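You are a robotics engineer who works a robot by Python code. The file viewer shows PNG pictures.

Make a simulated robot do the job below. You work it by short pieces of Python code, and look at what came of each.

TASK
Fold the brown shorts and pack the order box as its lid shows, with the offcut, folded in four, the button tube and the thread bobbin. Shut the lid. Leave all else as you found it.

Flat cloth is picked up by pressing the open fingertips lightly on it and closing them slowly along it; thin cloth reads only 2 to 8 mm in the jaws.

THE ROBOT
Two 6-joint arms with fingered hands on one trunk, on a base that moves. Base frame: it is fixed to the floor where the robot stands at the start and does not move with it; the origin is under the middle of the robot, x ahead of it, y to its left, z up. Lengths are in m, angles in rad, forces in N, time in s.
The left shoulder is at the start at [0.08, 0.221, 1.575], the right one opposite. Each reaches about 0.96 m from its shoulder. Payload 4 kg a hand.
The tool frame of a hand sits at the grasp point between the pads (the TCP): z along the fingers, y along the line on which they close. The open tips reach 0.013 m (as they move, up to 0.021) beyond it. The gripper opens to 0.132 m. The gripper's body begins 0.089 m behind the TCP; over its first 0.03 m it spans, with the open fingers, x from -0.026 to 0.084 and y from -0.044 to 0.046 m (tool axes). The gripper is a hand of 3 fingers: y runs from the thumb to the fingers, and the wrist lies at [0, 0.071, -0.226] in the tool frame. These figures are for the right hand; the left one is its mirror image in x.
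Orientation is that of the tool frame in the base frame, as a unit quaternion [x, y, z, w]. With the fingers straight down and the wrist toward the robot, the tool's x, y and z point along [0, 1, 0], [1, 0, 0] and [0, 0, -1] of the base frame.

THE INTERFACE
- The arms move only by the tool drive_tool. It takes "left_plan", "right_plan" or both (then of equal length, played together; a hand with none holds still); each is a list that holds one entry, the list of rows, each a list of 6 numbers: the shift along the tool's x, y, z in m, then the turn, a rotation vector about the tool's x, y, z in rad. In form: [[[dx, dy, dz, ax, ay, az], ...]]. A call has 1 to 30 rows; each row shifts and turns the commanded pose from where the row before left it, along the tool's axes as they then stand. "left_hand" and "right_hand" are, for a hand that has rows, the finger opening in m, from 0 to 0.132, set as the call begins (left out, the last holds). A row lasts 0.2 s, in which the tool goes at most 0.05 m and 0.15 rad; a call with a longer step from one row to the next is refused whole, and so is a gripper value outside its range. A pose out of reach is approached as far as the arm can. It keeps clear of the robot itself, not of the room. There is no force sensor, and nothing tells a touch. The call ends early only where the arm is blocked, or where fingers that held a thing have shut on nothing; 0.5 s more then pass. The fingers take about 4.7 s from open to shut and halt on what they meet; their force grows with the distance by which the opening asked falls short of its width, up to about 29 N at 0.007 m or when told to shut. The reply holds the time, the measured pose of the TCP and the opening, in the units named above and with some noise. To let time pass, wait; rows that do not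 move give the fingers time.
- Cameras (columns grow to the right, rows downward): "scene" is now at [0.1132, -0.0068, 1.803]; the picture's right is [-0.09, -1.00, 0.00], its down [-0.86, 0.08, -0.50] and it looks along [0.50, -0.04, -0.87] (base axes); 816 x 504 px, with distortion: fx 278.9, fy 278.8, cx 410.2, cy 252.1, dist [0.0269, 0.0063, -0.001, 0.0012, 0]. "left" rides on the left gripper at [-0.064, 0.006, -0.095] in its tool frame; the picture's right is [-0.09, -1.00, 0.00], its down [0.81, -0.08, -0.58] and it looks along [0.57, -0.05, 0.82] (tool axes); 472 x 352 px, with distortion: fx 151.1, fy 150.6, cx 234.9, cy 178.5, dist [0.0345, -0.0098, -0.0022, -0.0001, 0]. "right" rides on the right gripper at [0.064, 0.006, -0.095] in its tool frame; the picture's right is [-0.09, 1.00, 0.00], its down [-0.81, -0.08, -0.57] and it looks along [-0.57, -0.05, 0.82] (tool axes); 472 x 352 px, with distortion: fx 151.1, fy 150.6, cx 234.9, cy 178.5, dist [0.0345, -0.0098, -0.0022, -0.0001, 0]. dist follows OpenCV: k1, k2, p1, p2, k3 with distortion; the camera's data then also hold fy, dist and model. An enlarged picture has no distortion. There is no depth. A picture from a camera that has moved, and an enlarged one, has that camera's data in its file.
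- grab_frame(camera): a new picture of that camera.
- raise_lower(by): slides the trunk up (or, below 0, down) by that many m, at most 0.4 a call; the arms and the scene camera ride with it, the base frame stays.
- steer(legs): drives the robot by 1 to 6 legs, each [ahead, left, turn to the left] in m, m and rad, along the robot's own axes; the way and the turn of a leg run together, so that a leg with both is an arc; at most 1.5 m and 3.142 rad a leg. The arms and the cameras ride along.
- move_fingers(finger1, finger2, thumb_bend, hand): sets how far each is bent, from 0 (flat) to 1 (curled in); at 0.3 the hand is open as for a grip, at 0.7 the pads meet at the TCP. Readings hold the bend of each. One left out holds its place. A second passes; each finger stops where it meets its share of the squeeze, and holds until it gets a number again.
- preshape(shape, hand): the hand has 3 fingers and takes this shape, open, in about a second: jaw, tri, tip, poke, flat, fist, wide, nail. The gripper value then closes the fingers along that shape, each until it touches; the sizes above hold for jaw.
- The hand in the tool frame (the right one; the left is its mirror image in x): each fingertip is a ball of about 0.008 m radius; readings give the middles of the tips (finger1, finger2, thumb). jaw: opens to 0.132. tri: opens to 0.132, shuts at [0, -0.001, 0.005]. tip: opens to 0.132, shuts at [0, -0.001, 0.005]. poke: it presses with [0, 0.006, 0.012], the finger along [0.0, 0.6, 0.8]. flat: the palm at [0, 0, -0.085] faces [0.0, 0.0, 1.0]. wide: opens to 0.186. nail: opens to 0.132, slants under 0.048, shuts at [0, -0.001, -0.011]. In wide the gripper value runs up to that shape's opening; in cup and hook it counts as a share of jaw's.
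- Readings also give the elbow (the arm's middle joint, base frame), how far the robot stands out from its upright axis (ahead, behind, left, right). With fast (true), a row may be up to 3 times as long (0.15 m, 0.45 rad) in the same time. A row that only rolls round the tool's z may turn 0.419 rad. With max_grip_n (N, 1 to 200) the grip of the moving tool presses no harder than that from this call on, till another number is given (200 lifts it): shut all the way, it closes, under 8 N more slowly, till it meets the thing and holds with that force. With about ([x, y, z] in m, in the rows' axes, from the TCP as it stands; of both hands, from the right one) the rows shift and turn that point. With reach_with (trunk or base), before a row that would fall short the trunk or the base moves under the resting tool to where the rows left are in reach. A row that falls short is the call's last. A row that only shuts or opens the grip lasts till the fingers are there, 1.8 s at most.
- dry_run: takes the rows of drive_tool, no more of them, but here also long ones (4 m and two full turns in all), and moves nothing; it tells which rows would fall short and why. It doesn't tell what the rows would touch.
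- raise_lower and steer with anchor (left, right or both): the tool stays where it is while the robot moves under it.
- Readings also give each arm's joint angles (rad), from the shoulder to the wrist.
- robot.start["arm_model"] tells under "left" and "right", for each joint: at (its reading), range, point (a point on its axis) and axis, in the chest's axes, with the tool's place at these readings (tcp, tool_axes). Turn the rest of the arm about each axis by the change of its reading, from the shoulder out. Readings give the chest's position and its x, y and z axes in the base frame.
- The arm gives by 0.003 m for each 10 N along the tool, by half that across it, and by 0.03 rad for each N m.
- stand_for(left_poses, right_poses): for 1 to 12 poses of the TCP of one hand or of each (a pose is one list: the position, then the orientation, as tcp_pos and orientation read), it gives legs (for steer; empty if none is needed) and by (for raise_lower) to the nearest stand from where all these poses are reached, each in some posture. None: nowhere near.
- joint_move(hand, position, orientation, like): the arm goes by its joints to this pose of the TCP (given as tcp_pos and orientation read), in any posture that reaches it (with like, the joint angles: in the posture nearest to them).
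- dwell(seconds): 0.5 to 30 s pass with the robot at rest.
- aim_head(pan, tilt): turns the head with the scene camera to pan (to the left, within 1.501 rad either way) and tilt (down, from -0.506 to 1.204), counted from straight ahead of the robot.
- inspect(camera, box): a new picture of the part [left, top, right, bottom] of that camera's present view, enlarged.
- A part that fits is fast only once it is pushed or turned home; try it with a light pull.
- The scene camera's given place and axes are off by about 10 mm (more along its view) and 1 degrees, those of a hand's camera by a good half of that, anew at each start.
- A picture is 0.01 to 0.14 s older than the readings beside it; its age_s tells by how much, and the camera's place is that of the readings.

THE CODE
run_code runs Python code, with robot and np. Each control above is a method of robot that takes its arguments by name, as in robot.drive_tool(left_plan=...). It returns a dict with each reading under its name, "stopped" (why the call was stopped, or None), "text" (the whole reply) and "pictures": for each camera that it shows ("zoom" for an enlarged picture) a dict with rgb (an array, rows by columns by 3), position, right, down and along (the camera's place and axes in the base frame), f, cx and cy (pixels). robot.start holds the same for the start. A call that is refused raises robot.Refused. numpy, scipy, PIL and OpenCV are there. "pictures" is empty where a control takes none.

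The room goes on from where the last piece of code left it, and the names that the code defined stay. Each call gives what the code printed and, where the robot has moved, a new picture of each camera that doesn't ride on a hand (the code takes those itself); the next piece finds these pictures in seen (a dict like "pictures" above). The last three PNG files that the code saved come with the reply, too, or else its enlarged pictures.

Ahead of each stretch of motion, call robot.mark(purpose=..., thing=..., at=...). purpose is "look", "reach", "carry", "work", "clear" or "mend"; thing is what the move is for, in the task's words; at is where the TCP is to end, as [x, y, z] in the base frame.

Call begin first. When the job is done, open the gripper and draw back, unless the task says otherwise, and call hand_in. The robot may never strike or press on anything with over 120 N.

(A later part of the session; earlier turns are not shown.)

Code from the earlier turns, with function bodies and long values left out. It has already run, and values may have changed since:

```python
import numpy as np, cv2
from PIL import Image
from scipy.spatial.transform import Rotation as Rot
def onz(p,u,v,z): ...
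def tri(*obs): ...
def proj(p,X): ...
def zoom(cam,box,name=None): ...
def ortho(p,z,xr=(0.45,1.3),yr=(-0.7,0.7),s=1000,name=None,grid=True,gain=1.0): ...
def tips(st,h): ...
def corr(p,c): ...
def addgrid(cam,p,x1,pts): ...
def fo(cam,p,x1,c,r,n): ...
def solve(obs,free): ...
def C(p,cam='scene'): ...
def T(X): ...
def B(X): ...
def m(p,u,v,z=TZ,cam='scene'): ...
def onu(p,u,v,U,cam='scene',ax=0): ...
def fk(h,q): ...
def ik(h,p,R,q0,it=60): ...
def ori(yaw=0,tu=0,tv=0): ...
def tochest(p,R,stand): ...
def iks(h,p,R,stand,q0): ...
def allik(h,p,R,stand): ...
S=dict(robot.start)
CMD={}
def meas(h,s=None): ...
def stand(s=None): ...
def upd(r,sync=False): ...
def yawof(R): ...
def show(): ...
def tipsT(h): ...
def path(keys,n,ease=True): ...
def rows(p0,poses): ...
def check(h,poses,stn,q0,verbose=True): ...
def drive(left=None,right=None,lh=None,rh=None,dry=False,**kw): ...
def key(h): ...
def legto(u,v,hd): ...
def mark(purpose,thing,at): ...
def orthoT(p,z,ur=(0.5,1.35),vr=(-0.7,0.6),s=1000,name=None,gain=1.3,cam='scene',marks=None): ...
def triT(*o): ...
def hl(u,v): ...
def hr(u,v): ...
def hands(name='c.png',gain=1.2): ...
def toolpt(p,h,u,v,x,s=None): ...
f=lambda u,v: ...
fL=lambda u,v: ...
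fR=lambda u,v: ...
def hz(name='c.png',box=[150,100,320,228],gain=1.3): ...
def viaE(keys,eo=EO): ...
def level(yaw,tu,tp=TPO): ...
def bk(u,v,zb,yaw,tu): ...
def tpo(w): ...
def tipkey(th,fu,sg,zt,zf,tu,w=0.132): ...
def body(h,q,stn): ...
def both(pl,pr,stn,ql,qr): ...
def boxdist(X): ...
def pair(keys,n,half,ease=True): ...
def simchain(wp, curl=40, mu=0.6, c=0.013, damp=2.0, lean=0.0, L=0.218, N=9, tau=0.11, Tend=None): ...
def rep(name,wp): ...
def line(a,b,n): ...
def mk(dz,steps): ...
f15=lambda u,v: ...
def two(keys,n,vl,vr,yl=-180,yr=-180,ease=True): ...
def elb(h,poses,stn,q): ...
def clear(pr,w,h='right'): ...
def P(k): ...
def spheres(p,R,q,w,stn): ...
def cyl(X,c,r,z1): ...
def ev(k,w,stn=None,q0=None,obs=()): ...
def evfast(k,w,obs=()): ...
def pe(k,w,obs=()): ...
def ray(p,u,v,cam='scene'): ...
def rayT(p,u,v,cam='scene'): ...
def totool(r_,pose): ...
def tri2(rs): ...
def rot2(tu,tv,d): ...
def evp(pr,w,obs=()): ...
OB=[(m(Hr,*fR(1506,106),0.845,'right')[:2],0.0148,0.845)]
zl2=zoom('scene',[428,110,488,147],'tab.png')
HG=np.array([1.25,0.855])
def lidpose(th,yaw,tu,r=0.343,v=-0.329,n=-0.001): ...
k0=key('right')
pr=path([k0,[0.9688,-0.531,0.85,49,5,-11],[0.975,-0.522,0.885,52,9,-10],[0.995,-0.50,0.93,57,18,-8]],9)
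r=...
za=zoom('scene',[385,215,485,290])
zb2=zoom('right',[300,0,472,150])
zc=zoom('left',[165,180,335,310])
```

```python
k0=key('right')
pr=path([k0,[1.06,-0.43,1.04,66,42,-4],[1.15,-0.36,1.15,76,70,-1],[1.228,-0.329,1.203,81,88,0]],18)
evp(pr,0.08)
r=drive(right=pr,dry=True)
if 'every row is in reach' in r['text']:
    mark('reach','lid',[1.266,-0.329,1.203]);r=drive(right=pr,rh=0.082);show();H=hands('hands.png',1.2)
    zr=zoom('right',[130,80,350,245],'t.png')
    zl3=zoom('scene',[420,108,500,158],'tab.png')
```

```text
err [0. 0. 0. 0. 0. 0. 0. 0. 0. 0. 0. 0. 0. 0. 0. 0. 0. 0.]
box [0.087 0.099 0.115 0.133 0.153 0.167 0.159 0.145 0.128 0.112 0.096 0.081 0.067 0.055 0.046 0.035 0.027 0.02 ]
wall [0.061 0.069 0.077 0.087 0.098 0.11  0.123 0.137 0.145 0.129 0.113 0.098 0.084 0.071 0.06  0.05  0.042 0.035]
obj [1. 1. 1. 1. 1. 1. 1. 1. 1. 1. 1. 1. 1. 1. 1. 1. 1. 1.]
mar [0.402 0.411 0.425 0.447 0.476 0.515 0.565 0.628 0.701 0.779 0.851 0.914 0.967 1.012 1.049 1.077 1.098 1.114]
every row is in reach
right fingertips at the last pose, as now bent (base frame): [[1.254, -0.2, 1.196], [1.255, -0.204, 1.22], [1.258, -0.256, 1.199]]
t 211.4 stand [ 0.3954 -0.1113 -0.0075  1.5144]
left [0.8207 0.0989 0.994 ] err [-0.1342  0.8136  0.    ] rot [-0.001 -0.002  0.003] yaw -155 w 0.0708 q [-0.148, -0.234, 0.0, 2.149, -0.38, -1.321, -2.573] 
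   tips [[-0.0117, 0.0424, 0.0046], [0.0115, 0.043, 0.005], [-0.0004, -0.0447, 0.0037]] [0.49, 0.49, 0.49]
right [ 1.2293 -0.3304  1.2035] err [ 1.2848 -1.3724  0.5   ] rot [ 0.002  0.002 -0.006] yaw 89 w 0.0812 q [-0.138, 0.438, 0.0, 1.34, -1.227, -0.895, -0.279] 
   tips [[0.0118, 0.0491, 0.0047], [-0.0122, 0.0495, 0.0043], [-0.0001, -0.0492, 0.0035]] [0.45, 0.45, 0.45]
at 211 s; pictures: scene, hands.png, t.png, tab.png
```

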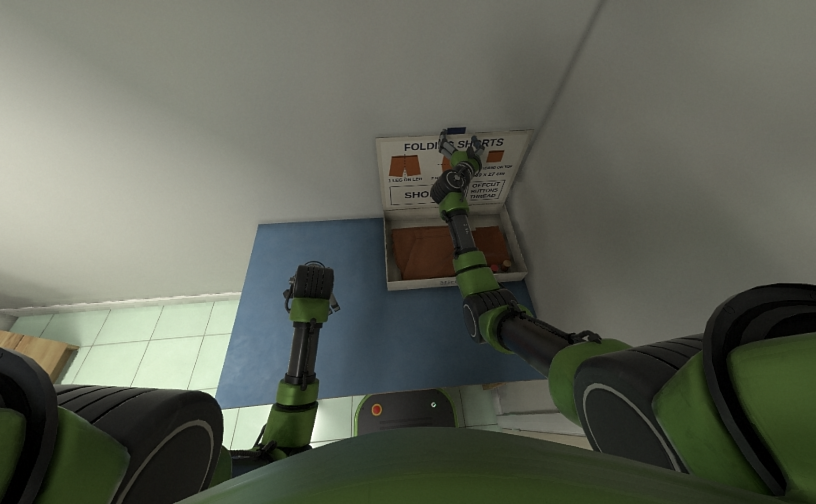

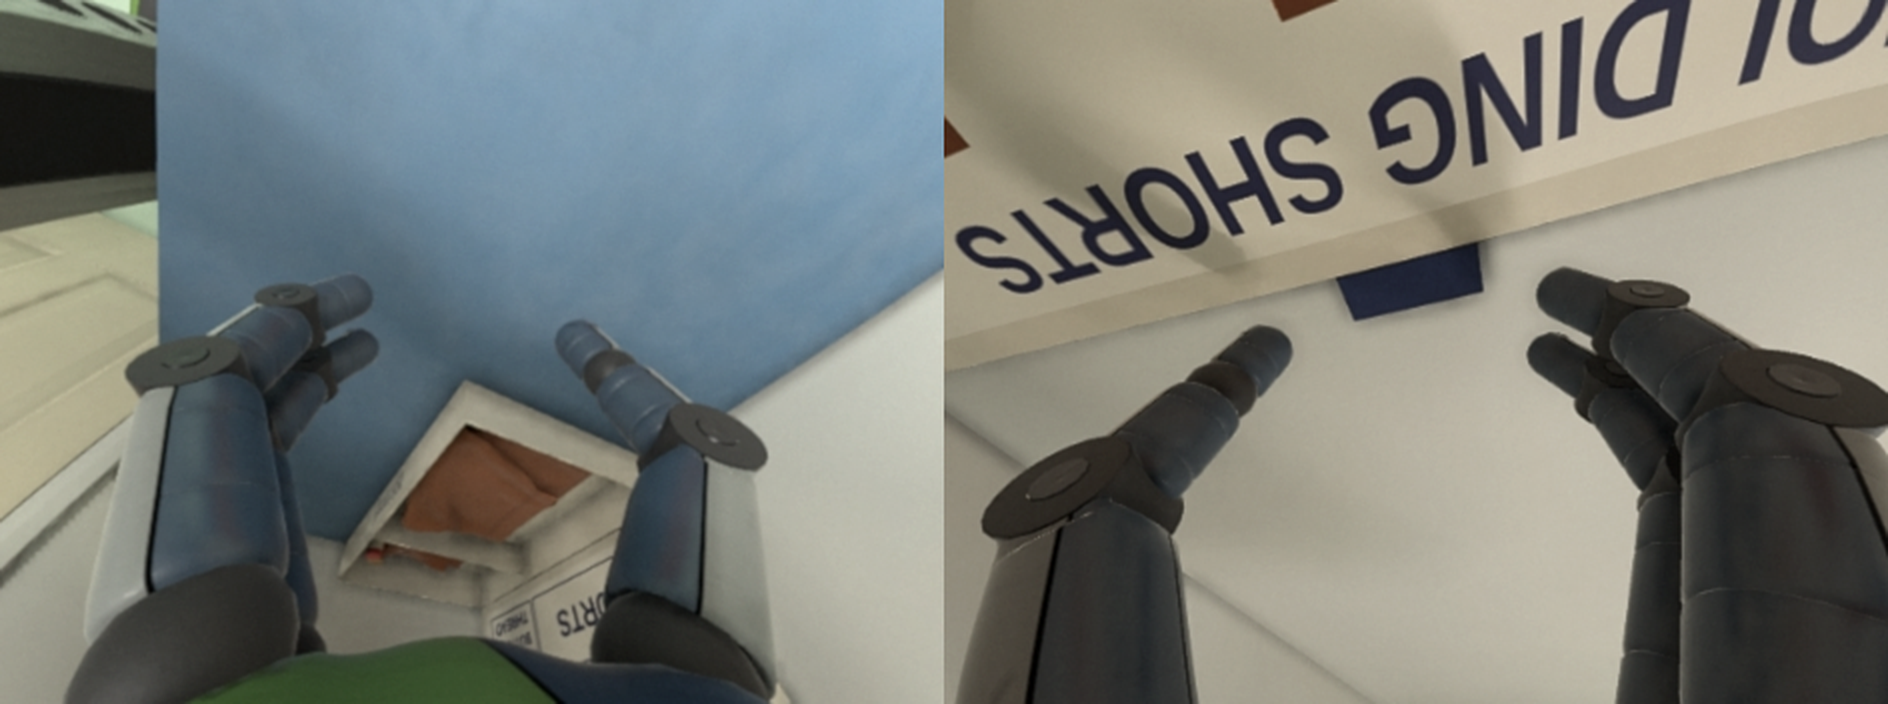

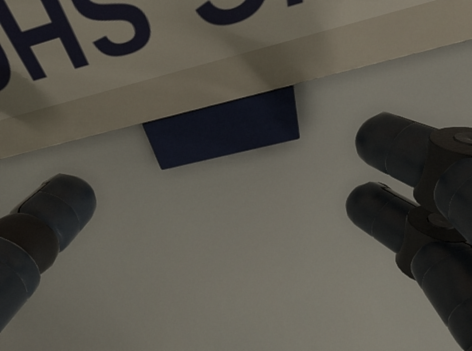

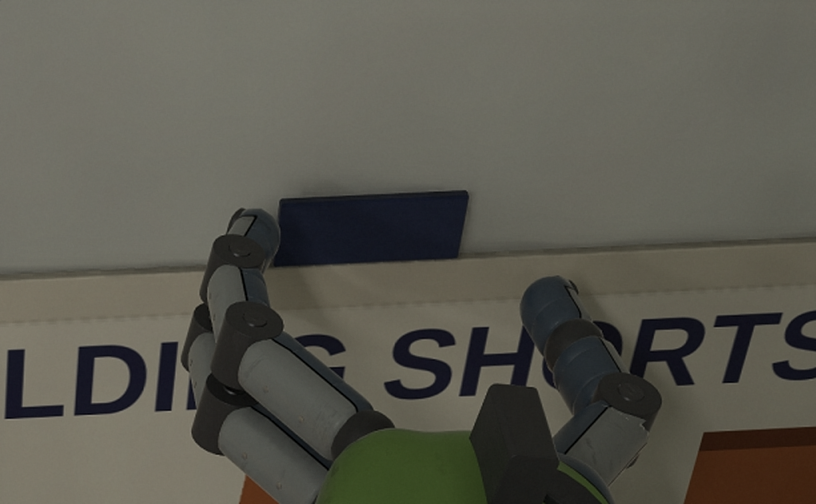

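```python
print('TL',triT((zr,'right',299,138),(zl2,'scene',260,248)))
print('TR',triT((zr,'right',162,169),(zl2,'scene',513,238)))
print('tips',tipsT('right'))
print('thumb',triT((zr,'right',66,203),(zl3,'scene',549,305)))
print('f2',triT((zr,'right',372,208),(zl3,'scene',253,234)))
def onu(p,x,y,u,cam='scene'):
    a,d=rayT(p,x,y,cam);return a+d*(u-a[0])/d[0]
for u in(1.268,1.272,1.276):
    print(u,'lid edge scene',onu(zl2,251,336,u),onu(zl2,499,325,u),'hand',onu(zr,294,85,u,'right'),onu(zr,142,123,u,'right'))
print('tab back edge', onu(zl2,262,241,1.277),onu(zl2,513,230,1.277))
# wall corner line and table edge
ps=robot.grab_frame(camera='scene')['pictures']['scene']
zw=zoom('scene',[340,195,420,245]);Image.fromarray(np.clip(zw['rgb']*1.6,0,255).astype(np.uint8)).save('a.png')
zc=zoom('left',[215,255,345,335]);Image.fromarray(np.clip(zc['rgb']*1.5,0,255).astype(np.uint8)).resize((zc['rgb'].shape[1]*2,zc['rgb'].shape[0]*2),Image.LANCZOS).save('b.png')
zq=zoom('right',[0,170,270,352]);Image.fromarray(np.clip(zq['rgb']*1.5,0,255).astype(np.uint8)).resize((zq['rgb'].shape[1]*2,zq['rgb'].shape[0]*2),Image.LANCZOS).save('c.png')
```

```text
TL (array([ 1.2709, -0.2983,  1.2099]), array([0.2, 0.2]))
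TR (array([ 1.2711, -0.3578,  1.2096]), array([0., 0.]))
tips [[ 1.2342 -0.2801  1.1994]
 [ 1.2346 -0.2835  1.2232]
 [ 1.2322 -0.379   1.1957]]
thumb (array([ 1.2331, -0.379 ,  1.1973]), array([0.4, 0.4]))
f2 (array([ 1.2355, -0.2825,  1.2254]), array([0.2, 0.2]))
1.268 lid edge scene [ 1.268  -0.2982  1.1885] [ 1.268  -0.3577  1.1886] hand [ 1.268 -0.298  1.188] [ 1.268  -0.3573  1.1876]
1.272 lid edge scene [ 1.272  -0.2992  1.1855] [ 1.272  -0.359   1.1856] hand [ 1.272  -0.2974  1.1891] [ 1.272  -0.3587  1.1886]
1.276 lid edge scene [ 1.276  -0.3001  1.1825] [ 1.276  -0.3603  1.1826] hand [ 1.276  -0.2969  1.1901] [ 1.276  -0.3601  1.1896]
tab back edge [ 1.277  -0.2998  1.2073] [ 1.277  -0.3593  1.2074]
at 211 s; pictures: a.png, b.png, c.png
```

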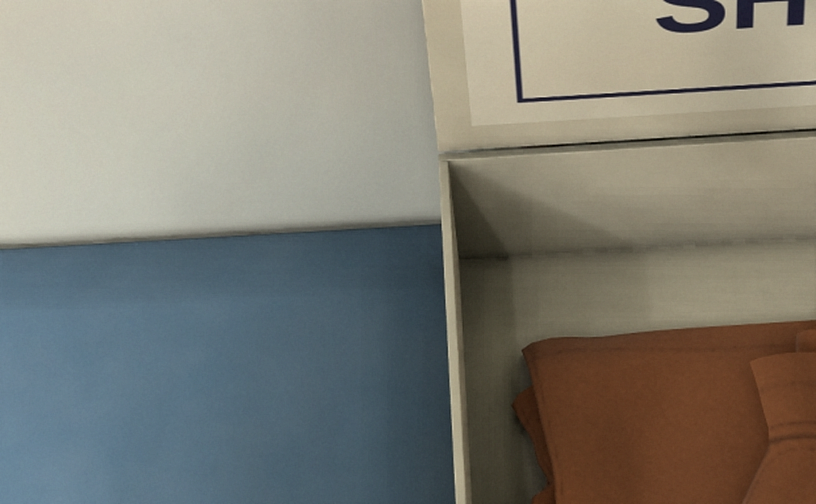

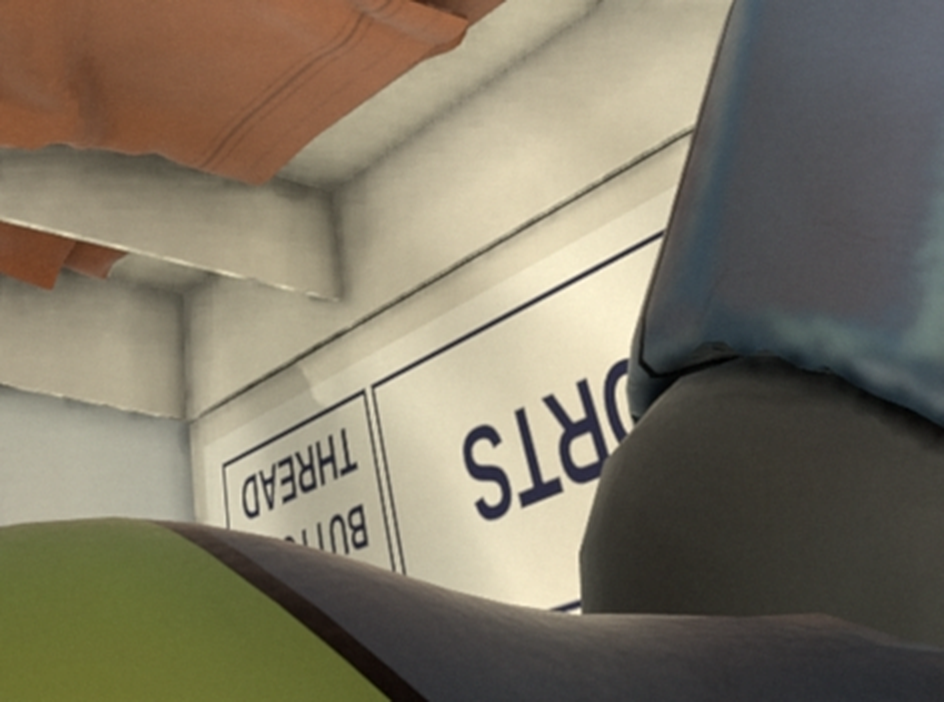

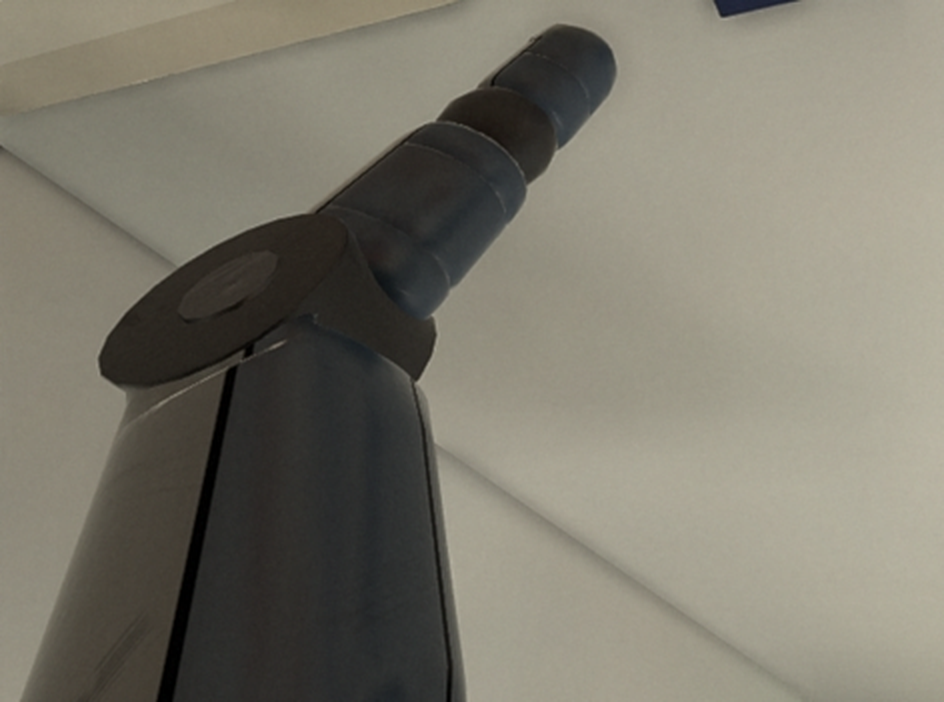

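```python
def onv(p,x,y,v,cam='scene'):
    a,d=rayT(p,x,y,cam);return a+d*(v-a[1])/d[1]
for v in(-0.606,-0.61):
    print(v,[onv(zq,x/2,y/2,v,'right').round(4) for x,y in((0,147),(175,265),(437,443),(810,700))])
print('table far edge',m(zw,0,249,0.78),m(zw,438,225,0.78))
print('rim rear-left inner corner',m(zw,450,161,0.853),'hinge gap',m(zw,470,151,0.854),m(zw,810,131,0.854))
zk=zoom('scene',[525,20,605,130]);Image.fromarray(np.clip(zk['rgb']*1.8,0,255).astype(np.uint8)).save('a.png');print(zk['rgb'].shape)
```

```text
-0.606 [array([ 1.2728, -0.606 ,  1.1969]), array([ 1.2731, -0.606 ,  1.2599]), array([ 1.2735, -0.606 ,  1.4202]), array([ 1.2723, -0.606 ,  2.2149])]
-0.61 [array([ 1.2745, -0.61  ,  1.1975]), array([ 1.2749, -0.61  ,  1.2613]), array([ 1.2753, -0.61  ,  1.4239]), array([ 1.274 , -0.61  ,  2.2294])]
table far edge [1.2698 0.1279 0.78  ] [ 1.2692 -0.0641  0.78  ]
rim rear-left inner corner [ 1.2452 -0.0736  0.853 ] hinge gap [ 1.2491 -0.0821  0.854 ] [ 1.2496 -0.2246  0.854 ]
(504, 816, 3)
at 211 s; pictures: a.png
```

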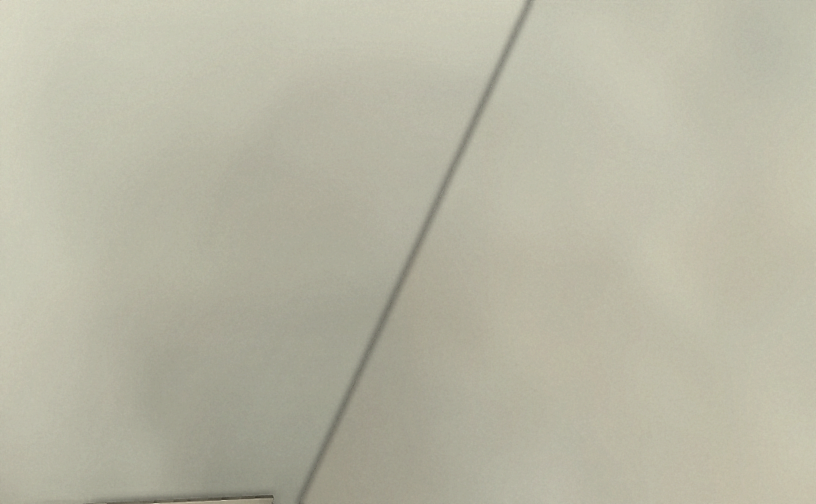

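```python
def Rl(tu,dz=1.2,yaw=81.5):return Rot.from_euler('z',dz,degrees=True).as_matrix()@ori(yaw,tu,0)
CT=np.array([0.006,0,0.0043])
def pinch(c,R):return (np.array(c,float)-R@CT,R)
def interp(a,b,n):
    s=np.arange(1,n+1)/n;s=0.4*s+0.6*(1-(1-s)**2);rv=Rot.from_matrix(a[1].T@b[1]).as_rotvec()
    return [(a[0]+(b[0]-a[0])*t,a[1]@Rot.from_rotvec(rv*t).as_matrix()) for t in s]
g=pinch([1.2655,-0.3285,1.1972],Rl(92))
print(g[0]+tpo(0.06)@g[1].T)
r=drive(right=interp(CMD['right'],g,6),rh=0.072)
show();print(tipsT('right'))
zr=zoom('right',[130,100,350,265],'t.png')
zl3=zoom('scene',[430,112,485,146]);Image.fromarray(np.clip(zl3['rgb']*1.7,0,255).astype(np.uint8)).save('tab.png')
```

```text
[[ 1.2654 -0.29    1.1969]
 [ 1.2647 -0.2936  1.2206]
 [ 1.266  -0.368   1.1974]]
t 213.1 stand [ 0.3953 -0.1112 -0.0075  1.5144]
left [0.8204 0.0989 0.9942] err [-0.4332  0.838   0.2   ] rot [-0.001 -0.002 -0.   ] yaw -155 w 0.0708 q [-0.148, -0.234, 0.0, 2.149, -0.38, -1.321, -2.573] 
   tips [[-0.0117, 0.0424, 0.0046], [0.0115, 0.043, 0.005], [-0.0004, -0.0447, 0.0037]] [0.49, 0.49, 0.49]
right [ 1.2603 -0.3316  1.2035] err [-0.7274 -2.1195  0.5196] rot [ 0.003  0.001 -0.008] yaw 91 w 0.0716 q [-0.12, 0.524, 0.0, 1.154, -1.372, -0.813, -0.075] 
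   tips [[0.0116, 0.0437, 0.005], [-0.0119, 0.0444, 0.0048], [0.0, -0.0448, 0.0041]] [0.48, 0.48, 0.48]
[[ 1.2649 -0.2866  1.1988]
 [ 1.2639 -0.2895  1.2221]
 [ 1.2652 -0.3758  1.1969]]
at 213 s; pictures: scene, t.png, tab.png
```

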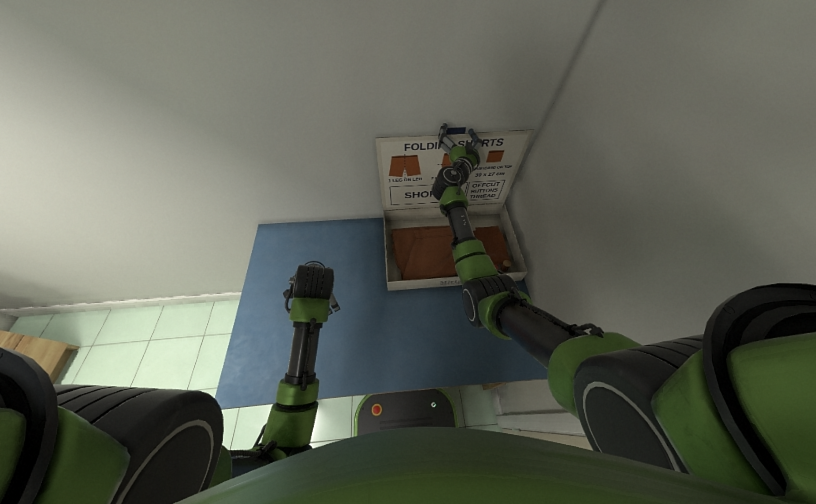

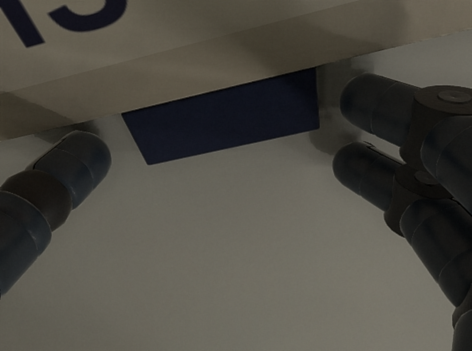

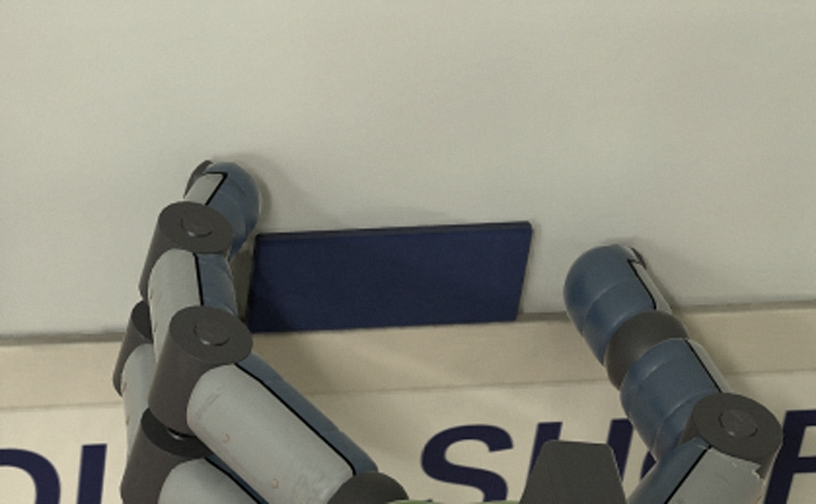

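```python
g=pinch([1.268,-0.3265,1.1968],Rl(92))
r=drive(right=[g,g])
print(tipsT('right'),meas('right')[0]-g[0])
r=drive(right=[g],rh=0.05,max_grip_n=8)
show();print(tipsT('right'))
zr=zoom('right',[150,115,330,250]);Image.fromarray(np.clip(zr['rgb']*2.0,0,255).astype(np.uint8)).resize((944,702),Image.LANCZOS).save('t.png')
zl3=zoom('scene',[430,112,485,146]);Image.fromarray(np.clip(zl3['rgb']*1.7,0,255).astype(np.uint8)).save('tab.png')
```

```text
[[ 1.2655 -0.2856  1.1987]
 [ 1.2645 -0.2885  1.2221]
 [ 1.265  -0.3758  1.1974]] [-0.0028 -0.0031  0.0009]
t 214.9 stand [ 0.3954 -0.1113 -0.0075  1.5143]
left [0.8202 0.0987 0.9944] err [-0.657   0.5553  0.4   ] rot [-0.001 -0.002 -0.   ] yaw -155 w 0.0708 q [-0.148, -0.232, 0.0, 2.145, -0.38, -1.321, -2.573] 
   tips [[-0.0117, 0.0424, 0.0046], [0.0115, 0.043, 0.005], [-0.0004, -0.0447, 0.0037]] [0.49, 0.49, 0.49]
right [ 1.2611 -0.3303  1.2025] err [-2.4157 -2.7811 -0.0804] rot [ 0.002  0.003 -0.013] yaw 91 w 0.0536 q [-0.124, 0.532, 0.0, 1.136, -1.381, -0.817, -0.065] 
   tips [[0.0116, 0.0353, 0.0051], [-0.012, 0.0315, 0.0041], [0.0, -0.035, 0.0034]] [0.54, 0.56, 0.53]
[[ 1.2661 -0.2936  1.1965]
 [ 1.2644 -0.3009  1.2192]
 [ 1.265  -0.3648  1.1974]]
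at 215 s; pictures: scene, t.png, tab.png
```

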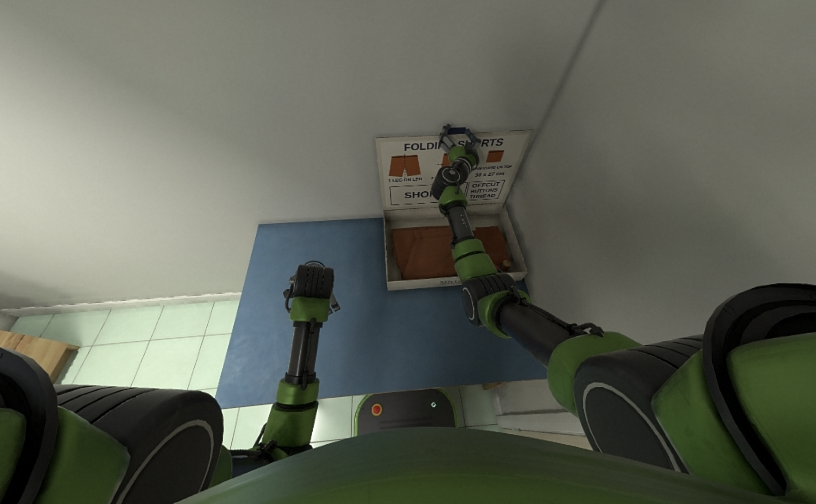

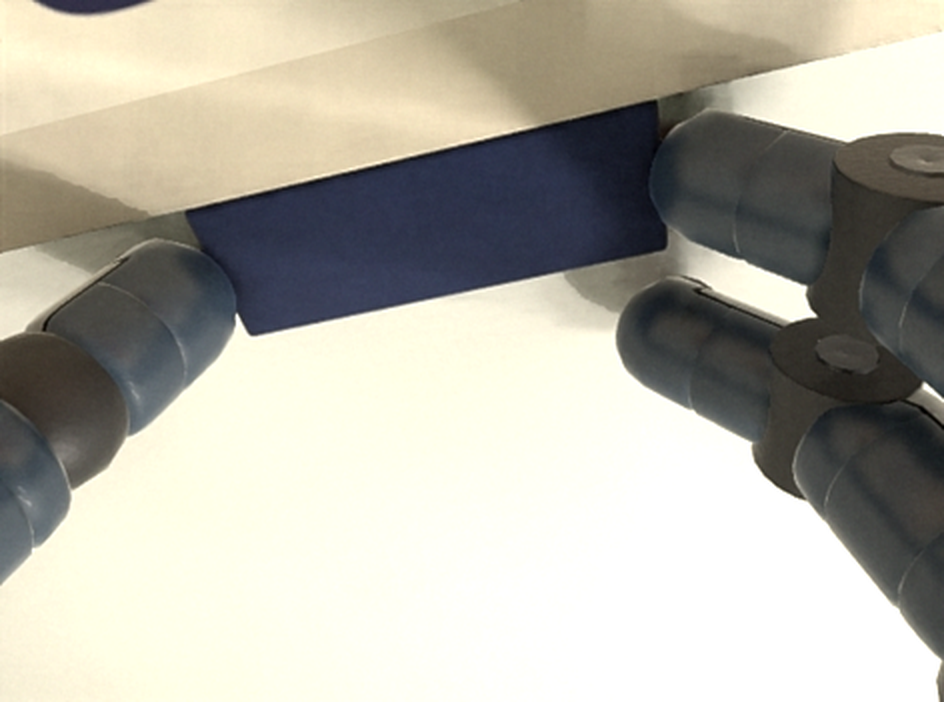

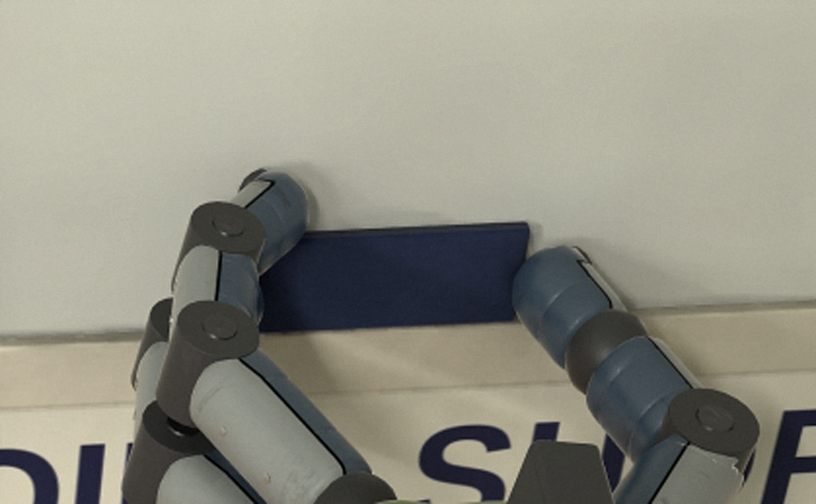

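```python
HG=np.array([1.2495,0.854])
def arc(th,tu,r=0.3432,v=-0.328):
    a=np.radians(th);return pinch([HG[0]-r*np.cos(a),v,HG[1]+r*np.sin(a)],Rl(tu))
th0=92.7
ths=th0-(th0-78)*np.array([0.02,0.07,0.16,0.28,0.43,0.59,0.74,0.87,0.96,1.0])
pr=[arc(t,92+(th0-t)*0.9) for t in ths]
check('right',pr,stand(),S['right_joint angles'])
r=drive(right=pr,dry=True)
if 'every row is in reach' in r['text']:
    mark('work','lid',[0.905,-0.328,0.857]);r=drive(right=pr);show();print(tipsT('right'))
    zr=zoom('right',[150,115,330,250]);Image.fromarray(np.clip(zr['rgb']*1.6,0,255).astype(np.uint8)).resize((944,702),Image.LANCZOS).save('t.png')
    zl3=zoom('scene',[425,125,505,175]);Image.fromarray(np.clip(zl3['rgb']*1.7,0,255).astype(np.uint8)).save('tab.png')
```

```text
right maxerr 0.0002 bad [] margin [1.71 1.42 1.13 1.2  1.19 2.69] maxstep 0.06 qend [-0.15  0.26  0.    1.36 -1.67 -0.82  0.31] elbow [ 0.61 -0.31  1.16] minz 1.16 wrist [ 0.95 -0.26  1.15]
every row is in reach
right fingertips at the last pose, as now bent (base frame): [[1.199, -0.196, 1.19], [1.193, -0.205, 1.212], [1.204, -0.267, 1.191]]
STOPPED stopped in row 5 (right hand): the held thing left the tool; the commanded pose is now the measured one
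t 216.4 stand [ 0.3954 -0.1113 -0.0075  1.5144]
left [0.8205 0.0989 0.9941] err [0. 0. 0.] rot [0. 0. 0.] yaw -155 w 0.0708 q [-0.148, -0.234, 0.0, 2.149, -0.38, -1.321, -2.573] 
   tips [[-0.0117, 0.0424, 0.0046], [0.0115, 0.043, 0.005], [-0.0004, -0.0447, 0.0037]] [0.49, 0.49, 0.49]
right [ 1.2283 -0.3304  1.2026] err [0. 0. 0.] rot [0. 0. 0.] yaw 92 w 0.0492 q [-0.129, 0.424, 0.0, 1.253, -1.463, -0.803, 0.04] 
   tips [[0.0122, 0.033, 0.0052], [-0.0118, 0.0326, 0.005], [0.0002, -0.0333, 0.0044]] [0.55, 0.55, 0.55]
[[ 1.2337 -0.2958  1.1962]
 [ 1.2308 -0.2999  1.2197]
 [ 1.2338 -0.3632  1.1979]]
at 216 s; pictures: scene, t.png, tab.png
```

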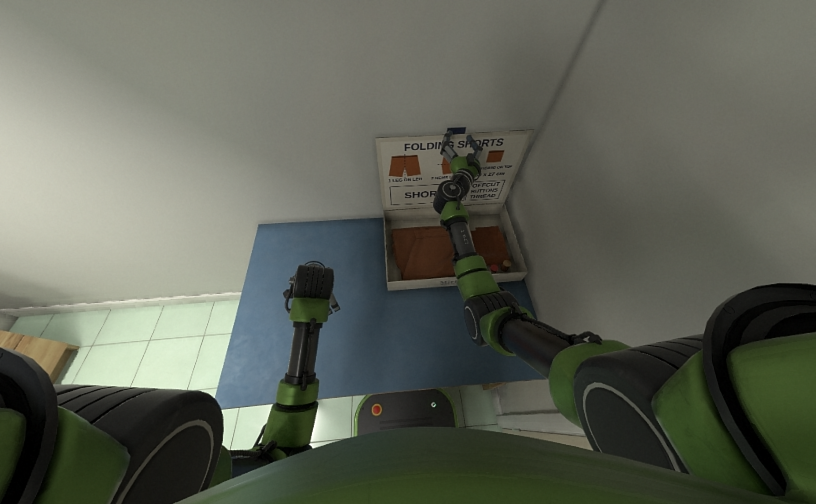

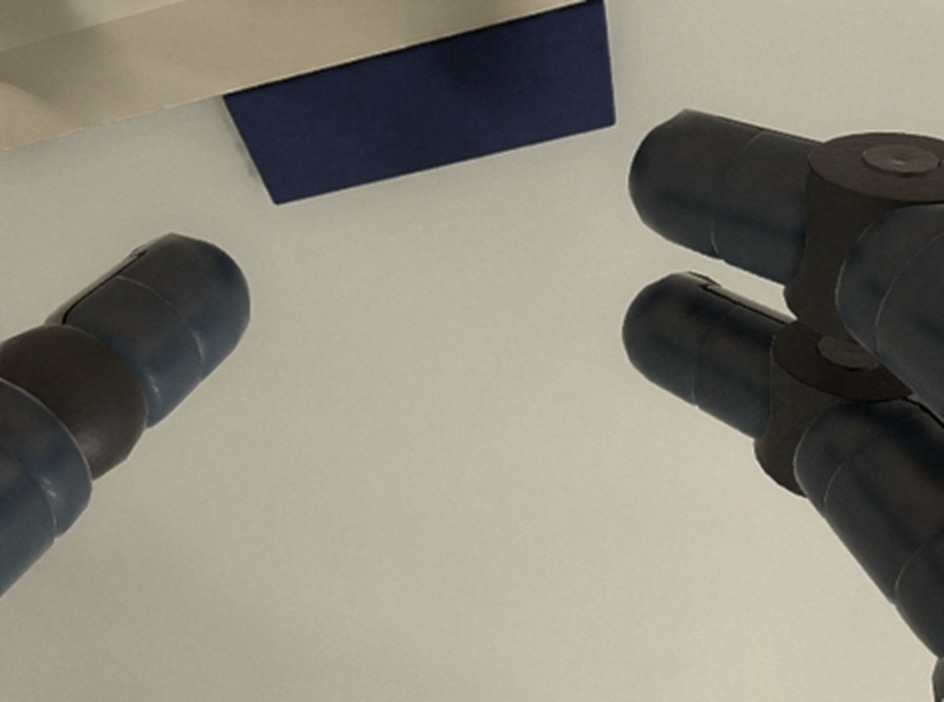

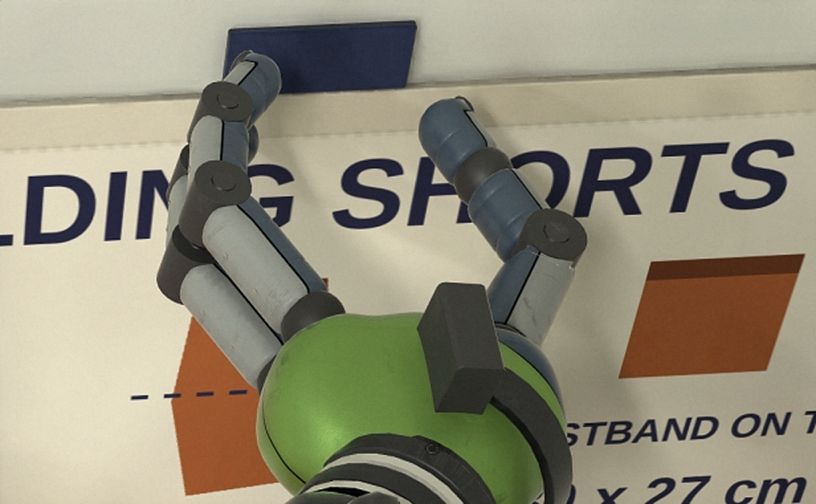

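```python
zl4=zoom('scene',[428,110,488,147]);Image.fromarray(np.clip(np.hstack([zl2['rgb'][180:380,400:600],zl4['rgb'][180:380,400:600]])*1.7,0,255).astype(np.uint8)).resize((1600,800),Image.LANCZOS).save('a.png')
ze=zoom('scene',[345,130,415,225]);Image.fromarray(np.clip(ze['rgb']*1.5,0,255).astype(np.uint8)).save('b.png')
print(S['text'][:1500])
```

```text
t: 216.4
left_tcp_pos: [0.8097, 0.1654, 0.9941]
left_orientation: [0.864, -0.503, -0.001, -0.002]
left_grip_width: 0.0708
left_shape: jaw
left_bend: [0.49, 0.49, 0.49]
left_fingertips: [[-0.0117, 0.0424, 0.0046], [0.0115, 0.043, 0.005], [-0.0004, -0.0447, 0.0037]]
left_joint angles: [-0.148, -0.234, 0.0, 2.149, -0.38, -1.321, -2.573]
left_elbow: [0.412, 0.153, 1.141]
right_tcp_pos: [1.2511, -0.2293, 1.2026]
right_orientation: [0.018, 0.664, 0.093, 0.742]
right_grip_width: 0.0492
right_shape: jaw
right_bend: [0.55, 0.55, 0.55]
right_fingertips: [[0.0122, 0.033, 0.0052], [-0.0118, 0.0326, 0.005], [0.0002, -0.0333, 0.0044]]
right_joint angles: [-0.129, 0.424, 0.0, 1.253, -1.463, -0.803, 0.04]
right_elbow: [0.681, -0.252, 1.188]
right joints allow a turn about the tool's z of: [4.189, -1.396]
trunk travel left (down, up): [-0.767, 0.073]
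robot x, y, heading: [0.4031, -0.0787, 0.074]
stands out: [0.86, 0.29, 0.3, 0.3]
chest position: [0.4021, -0.0763, 1.5144]
chest axes: [[0.997, 0.077, -0.002], [-0.077, 0.997, -0.0001], [0.002, 0.0003, 1.0]]
head pan, tilt: [-0.089, 1.044]
stopped in row 5 (right hand): the held thing left the tool; the commanded pose is now the measured one
at 216 s; pictures: a.png, b.png
```

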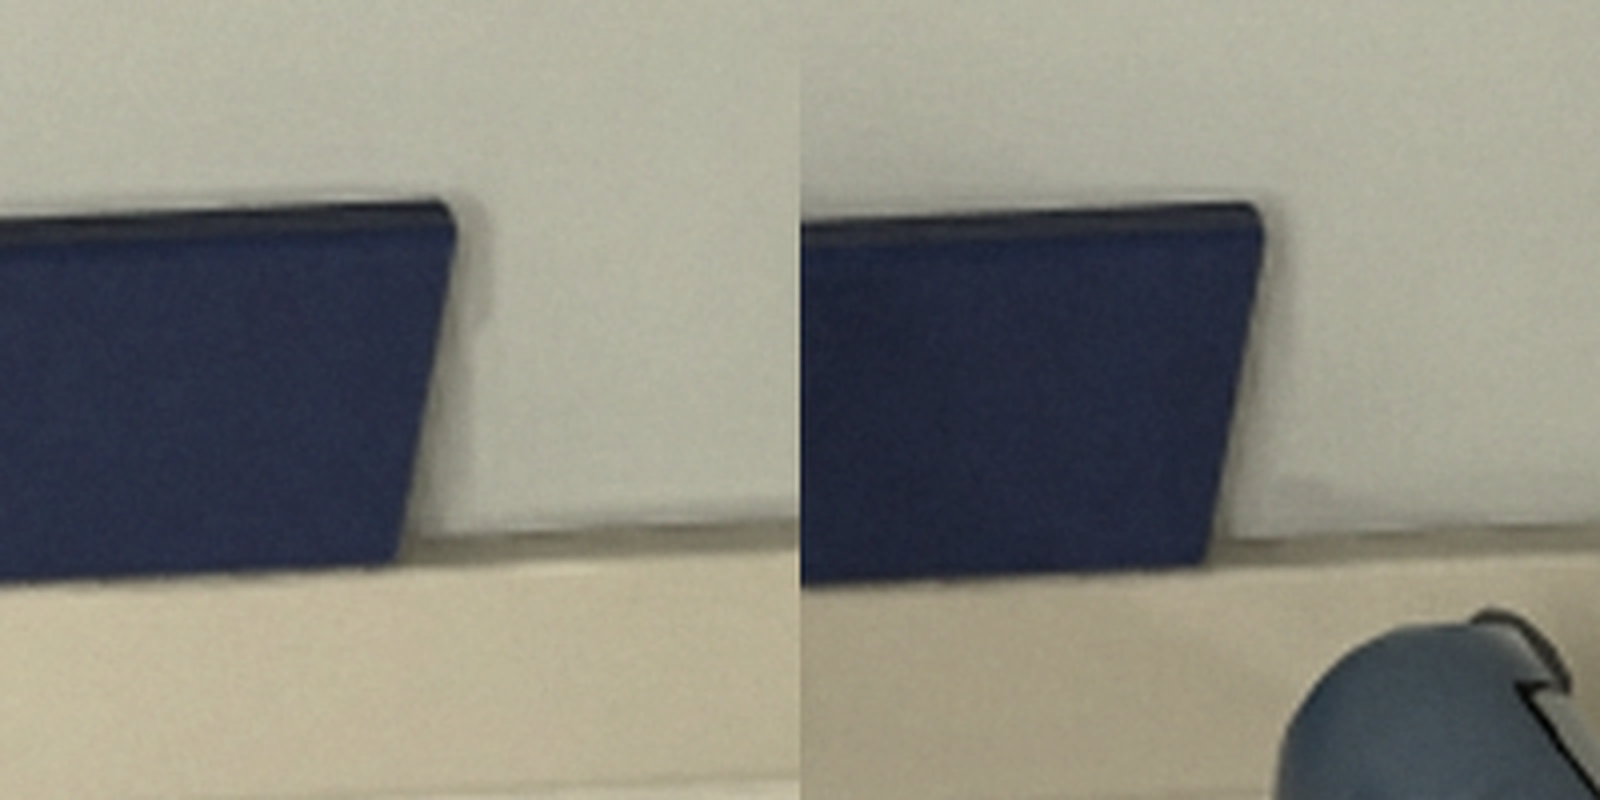

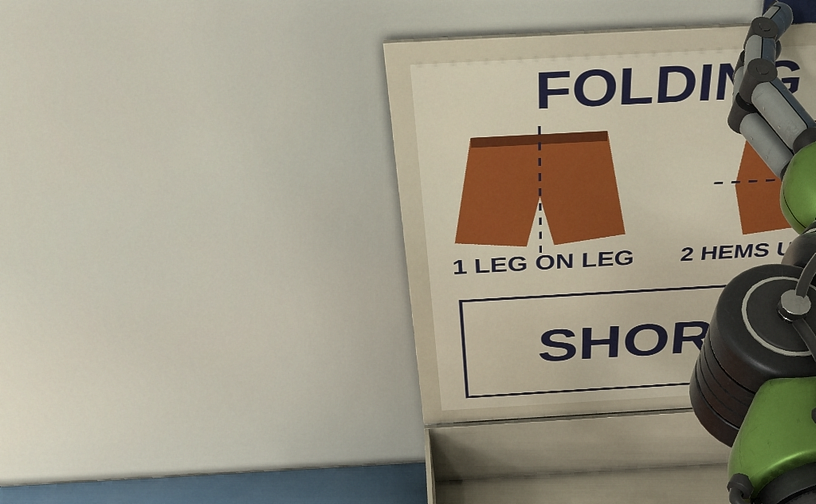

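```python
def onlid(p,x,y,cam='scene',th=93.2):
    a,d=rayT(p,x,y,cam);n=np.array([np.sin(np.radians(th)),0,np.cos(np.radians(th))]);return a+d*((np.array([HG[0],0,HG[1]])-a)@n)/(d@n)
print([onlid(ze,x,y).round(4) for x,y in((384,44),(410,290),(424,425))])
def thumbpose(c,az,tu,w=0.06,yaw=-90):
    R=Rot.from_euler('z',az,degrees=True).as_matrix()@ori(yaw,tu,0);return (np.array(c,float)-R@tpo(w)[2],R)
for zc in(1.514,1.47):
  stn=(*stand()[:3],zc)
  for z in(0.98,1.01):
    for az,tu in((-40,70),(-40,55),(-30,70),(-30,85),(-45,85)):
        pp=thumbpose([1.2655,-0.062,z],az,tu);print(zc,z,az,tu,[q.round(2).tolist() for q in allik('left',*pp,stn)])
```

```text
[array([ 1.2681, -0.0694,  1.1872]), array([ 1.2573, -0.0692,  0.9928]), array([ 1.2494, -0.0689,  0.853 ])]
1.514 0.98 -40 70 []
1.514 0.98 -40 55 [[-0.22, 0.72, 0.0, 0.52, -1.12, -0.33, -0.75], [-0.22, 0.72, 0.0, 0.52, 2.02, 0.33, 2.4]]
1.514 0.98 -30 70 []
1.514 0.98 -30 85 []
1.514 0.98 -45 85 []
1.514 1.01 -40 70 [[-0.2, 0.62, 0.0, 0.62, -1.78, -0.24, 0.05]]
1.514 1.01 -40 55 [[-0.22, 0.65, 0.0, 0.74, -0.8, -0.42, -1.09], [-0.22, 0.65, 0.0, 0.74, 2.34, 0.42, 2.06]]
1.514 1.01 -30 70 [[-0.28, 0.65, 0.0, 0.57, -1.67, -0.47, 0.02]]
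1.514 1.01 -30 85 []
1.514 1.01 -45 85 []
1.47 0.98 -40 70 [[-0.2, 0.59, 0.0, 0.72, -1.49, -0.23, -0.25], [-0.2, 0.59, 0.0, 0.72, 1.65, 0.23, 2.9]]
1.47 0.98 -40 55 [[-0.22, 0.63, 0.0, 0.81, -0.72, -0.46, -1.18], [-0.22, 0.63, 0.0, 0.81, 2.42, 0.46, 1.96]]
1.47 0.98 -30 70 [[-0.28, 0.61, 0.0, 0.68, -1.52, -0.47, -0.15], [-0.28, 0.61, 0.0, 0.68, 1.62, 0.47, 2.99]]
1.47 0.98 -30 85 []
1.47 0.98 -45 85 []
1.47 1.01 -40 70 [[-0.2, 0.55, 0.0, 0.89, -1.03, -0.27, -0.72], [-0.2, 0.55, 0.0, 0.88, 2.11, 0.27, 2.43]]
1.47 1.01 -40 55 [[-0.22, 0.61, 0.0, 0.94, -0.6, -0.54, -1.31], [-0.22, 0.61, 0.0, 0.94, 2.54, 0.54, 1.83]]
1.47 1.01 -30 70 [[-0.28, 0.57, 0.0, 0.85, -1.28, -0.49, -0.42], [-0.28, 0.57, 0.0, 0.85, 1.86, 0.49, 2.72]]
1.47 1.01 -30 85 [[-0.27, 0.62, 0.0, 0.58, -2.1, -0.53, 0.58], [-0.27, 0.62, 0.0, 0.58, 1.04, 0.53, -2.56]]
1.47 1.01 -45 85 [[-0.15, 0.61, 0.0, 0.59, 0.24, 0.3, -1.85]]
at 216 s; pictures: none, as the robot has not moved
```

```python
def under(th,tu,r=0.3475,v=-0.328,n=-0.008):
    a=np.radians(th);er=np.array([-np.cos(a),0,np.sin(a)]);en=np.array([np.sin(a),0,np.cos(a)])
    return pinch(np.array([HG[0],v,HG[1]])+r*er+n*en,Rl(tu,1.2,77))
gw=under(84.5,88);print((gw[0]+tpo(0.03)@gw[1].T).round(4))
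gl=thumbpose([1.247,-0.046,1.0],-38,54)
def curve(a,b,n,mid=None):
    s=np.arange(1,n+1)/n;s=0.5*s+0.5*(3*s*s-2*s**3);rv=Rot.from_matrix(a[1].T@b[1]).as_rotvec();mid=np.zeros(3) if mid is None else np.array(mid)
    return [(a[0]+(b[0]-a[0])*t+4*t*(1-t)*mid,a[1]@Rot.from_rotvec(rv*t).as_matrix()) for t in s]
n=16
pl=curve(CMD['left'],gl,n,[0,0.02,0.01]);pr=curve(CMD['right'],gw,n)
check('left',pl,stand(),S['left_joint angles']);clear(pl,0.06,'left');check('right',pr,stand(),S['right_joint angles'])
for c in([1.2665,-0.058,0.99],[1.264,-0.070,0.98],[1.252,-0.076,0.978]):
    pp=thumbpose(c,-38,54);print([q.round(2).tolist() for q in allik('left',*pp,stand())],(pp[0]+tpo(0.06)@pp[1].T).round(3).tolist())
r=drive(left=pl,right=pr,dry=True)
```

```text
[[ 1.2084 -0.3042  1.1984]
 [ 1.2093 -0.3096  1.2218]
 [ 1.2085 -0.3527  1.1996]]
left maxerr 0.0002 bad [] margin [1.65 0.93 0.43 2.09 0.7  0.44] maxstep 0.15 qend [-0.22  0.57  0.    0.86 -0.77 -0.48 -1.12] elbow [0.71 0.06 1.22] minz 1.14 wrist [ 1.03 -0.02  1.14]
box [0.217 0.206 0.194 0.183 0.175 0.17  0.165 0.159 0.151 0.144 0.13  0.1   0.073 0.049 0.029 0.016] 
wall [0.381 0.364 0.344 0.321 0.297 0.271 0.244 0.217 0.186 0.157 0.128 0.101 0.076 0.055 0.036 0.022]
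right maxerr 0.0001 bad [] margin [1.73 1.5  1.09 1.42 1.1  2.67] maxstep 0.03 qend [-0.14  0.35  0.    1.47 -1.12 -0.91 -0.34] elbow [ 0.64 -0.31  1.18] minz 1.18 wrist [ 0.98 -0.27  1.23]
[[-0.23, 0.7, 0.0, 0.6, -1.0, -0.4, -0.87], [-0.23, 0.7, 0.0, 0.6, 2.14, 0.4, 2.28]] [[1.225, -0.124, 0.999], [1.214, -0.115, 0.98], [1.266, -0.058, 0.99]]
[[-0.25, 0.73, 0.0, 0.5, -1.15, -0.39, -0.7], [-0.25, 0.73, 0.0, 0.5, 1.99, 0.39, 2.44]] [[1.223, -0.136, 0.989], [1.212, -0.127, 0.97], [1.264, -0.07, 0.98]]
[[-0.27, 0.67, 0.0, 0.61, -1.05, -0.43, -0.8], [-0.27, 0.67, 0.0, 0.61, 2.08, 0.43, 2.35]] [[1.211, -0.142, 0.987], [1.2, -0.133, 0.968], [1.252, -0.076, 0.978]]
every row is in reach
left fingertips at the last pose, as now bent (base frame): [[1.197, -0.009, 0.99], [1.209, -0.017, 1.009], [1.25, 0.061, 1.0]]
right fingertips at the last pose, as now bent (base frame): [[1.228, -0.195, 1.201], [1.23, -0.2, 1.224], [1.234, -0.263, 1.198]]
at 216 s; pictures: scene
```

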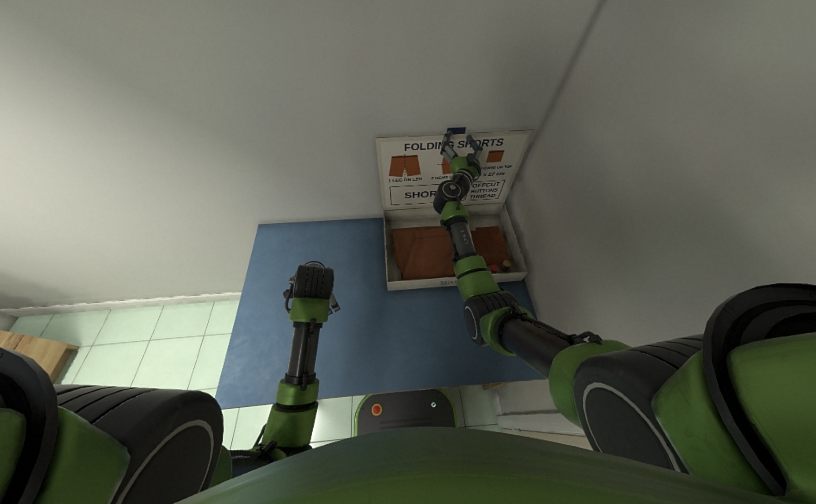

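```python
mark('mend','lid',thumbpose([1.252,-0.076,0.978],-38,54)[0])
r=drive(left=pl,right=pr,lh=0.06,rh=0.03);show();print(tipsT('left'),tipsT('right'))
H=hands('hands.png',1.2)
zr=zoom('left',[160,90,380,255],'t.png')
ze=zoom('scene',[345,150,425,215]);Image.fromarray(np.clip(ze['rgb']*1.5,0,255).astype(np.uint8)).save('b.png')
```

```text
t 220.1 stand [ 0.3954 -0.1113 -0.0075  1.5144]
left [ 1.2212 -0.0747  1.0012] err [ 0.7359  0.0766 -1.1511] rot [-0.003  0.003 -0.001] yaw -128 w 0.0596 q [-0.223, 0.588, 0.0, 0.836, -0.777, -0.473, -1.115] 
   tips [[-0.0116, 0.038, 0.0053], [0.0114, 0.0384, 0.005], [0.0005, -0.0396, 0.0037]] [0.52, 0.52, 0.52]
right [ 1.2043 -0.3296  1.2046] err [ 0.0957 -0.1977 -0.5261] rot [-0.005 -0.003 -0.003] yaw 91 w 0.0296 q [-0.134, 0.36, 0.0, 1.475, -1.129, -0.904, -0.333] 
   tips [[0.0123, 0.0223, 0.004], [-0.0127, 0.0217, 0.0042], [-0.0004, -0.0238, 0.0037]] [0.61, 0.61, 0.61]
[[ 1.1957 -0.1031  0.9889]
 [ 1.206  -0.1115  1.0076]
 [ 1.2482 -0.0455  0.9993]] [[ 1.2076 -0.3051  1.1974]
 [ 1.2087 -0.3112  1.2216]
 [ 1.2082 -0.3529  1.1996]]
at 220 s; pictures: scene, hands.png, t.png, b.png
```

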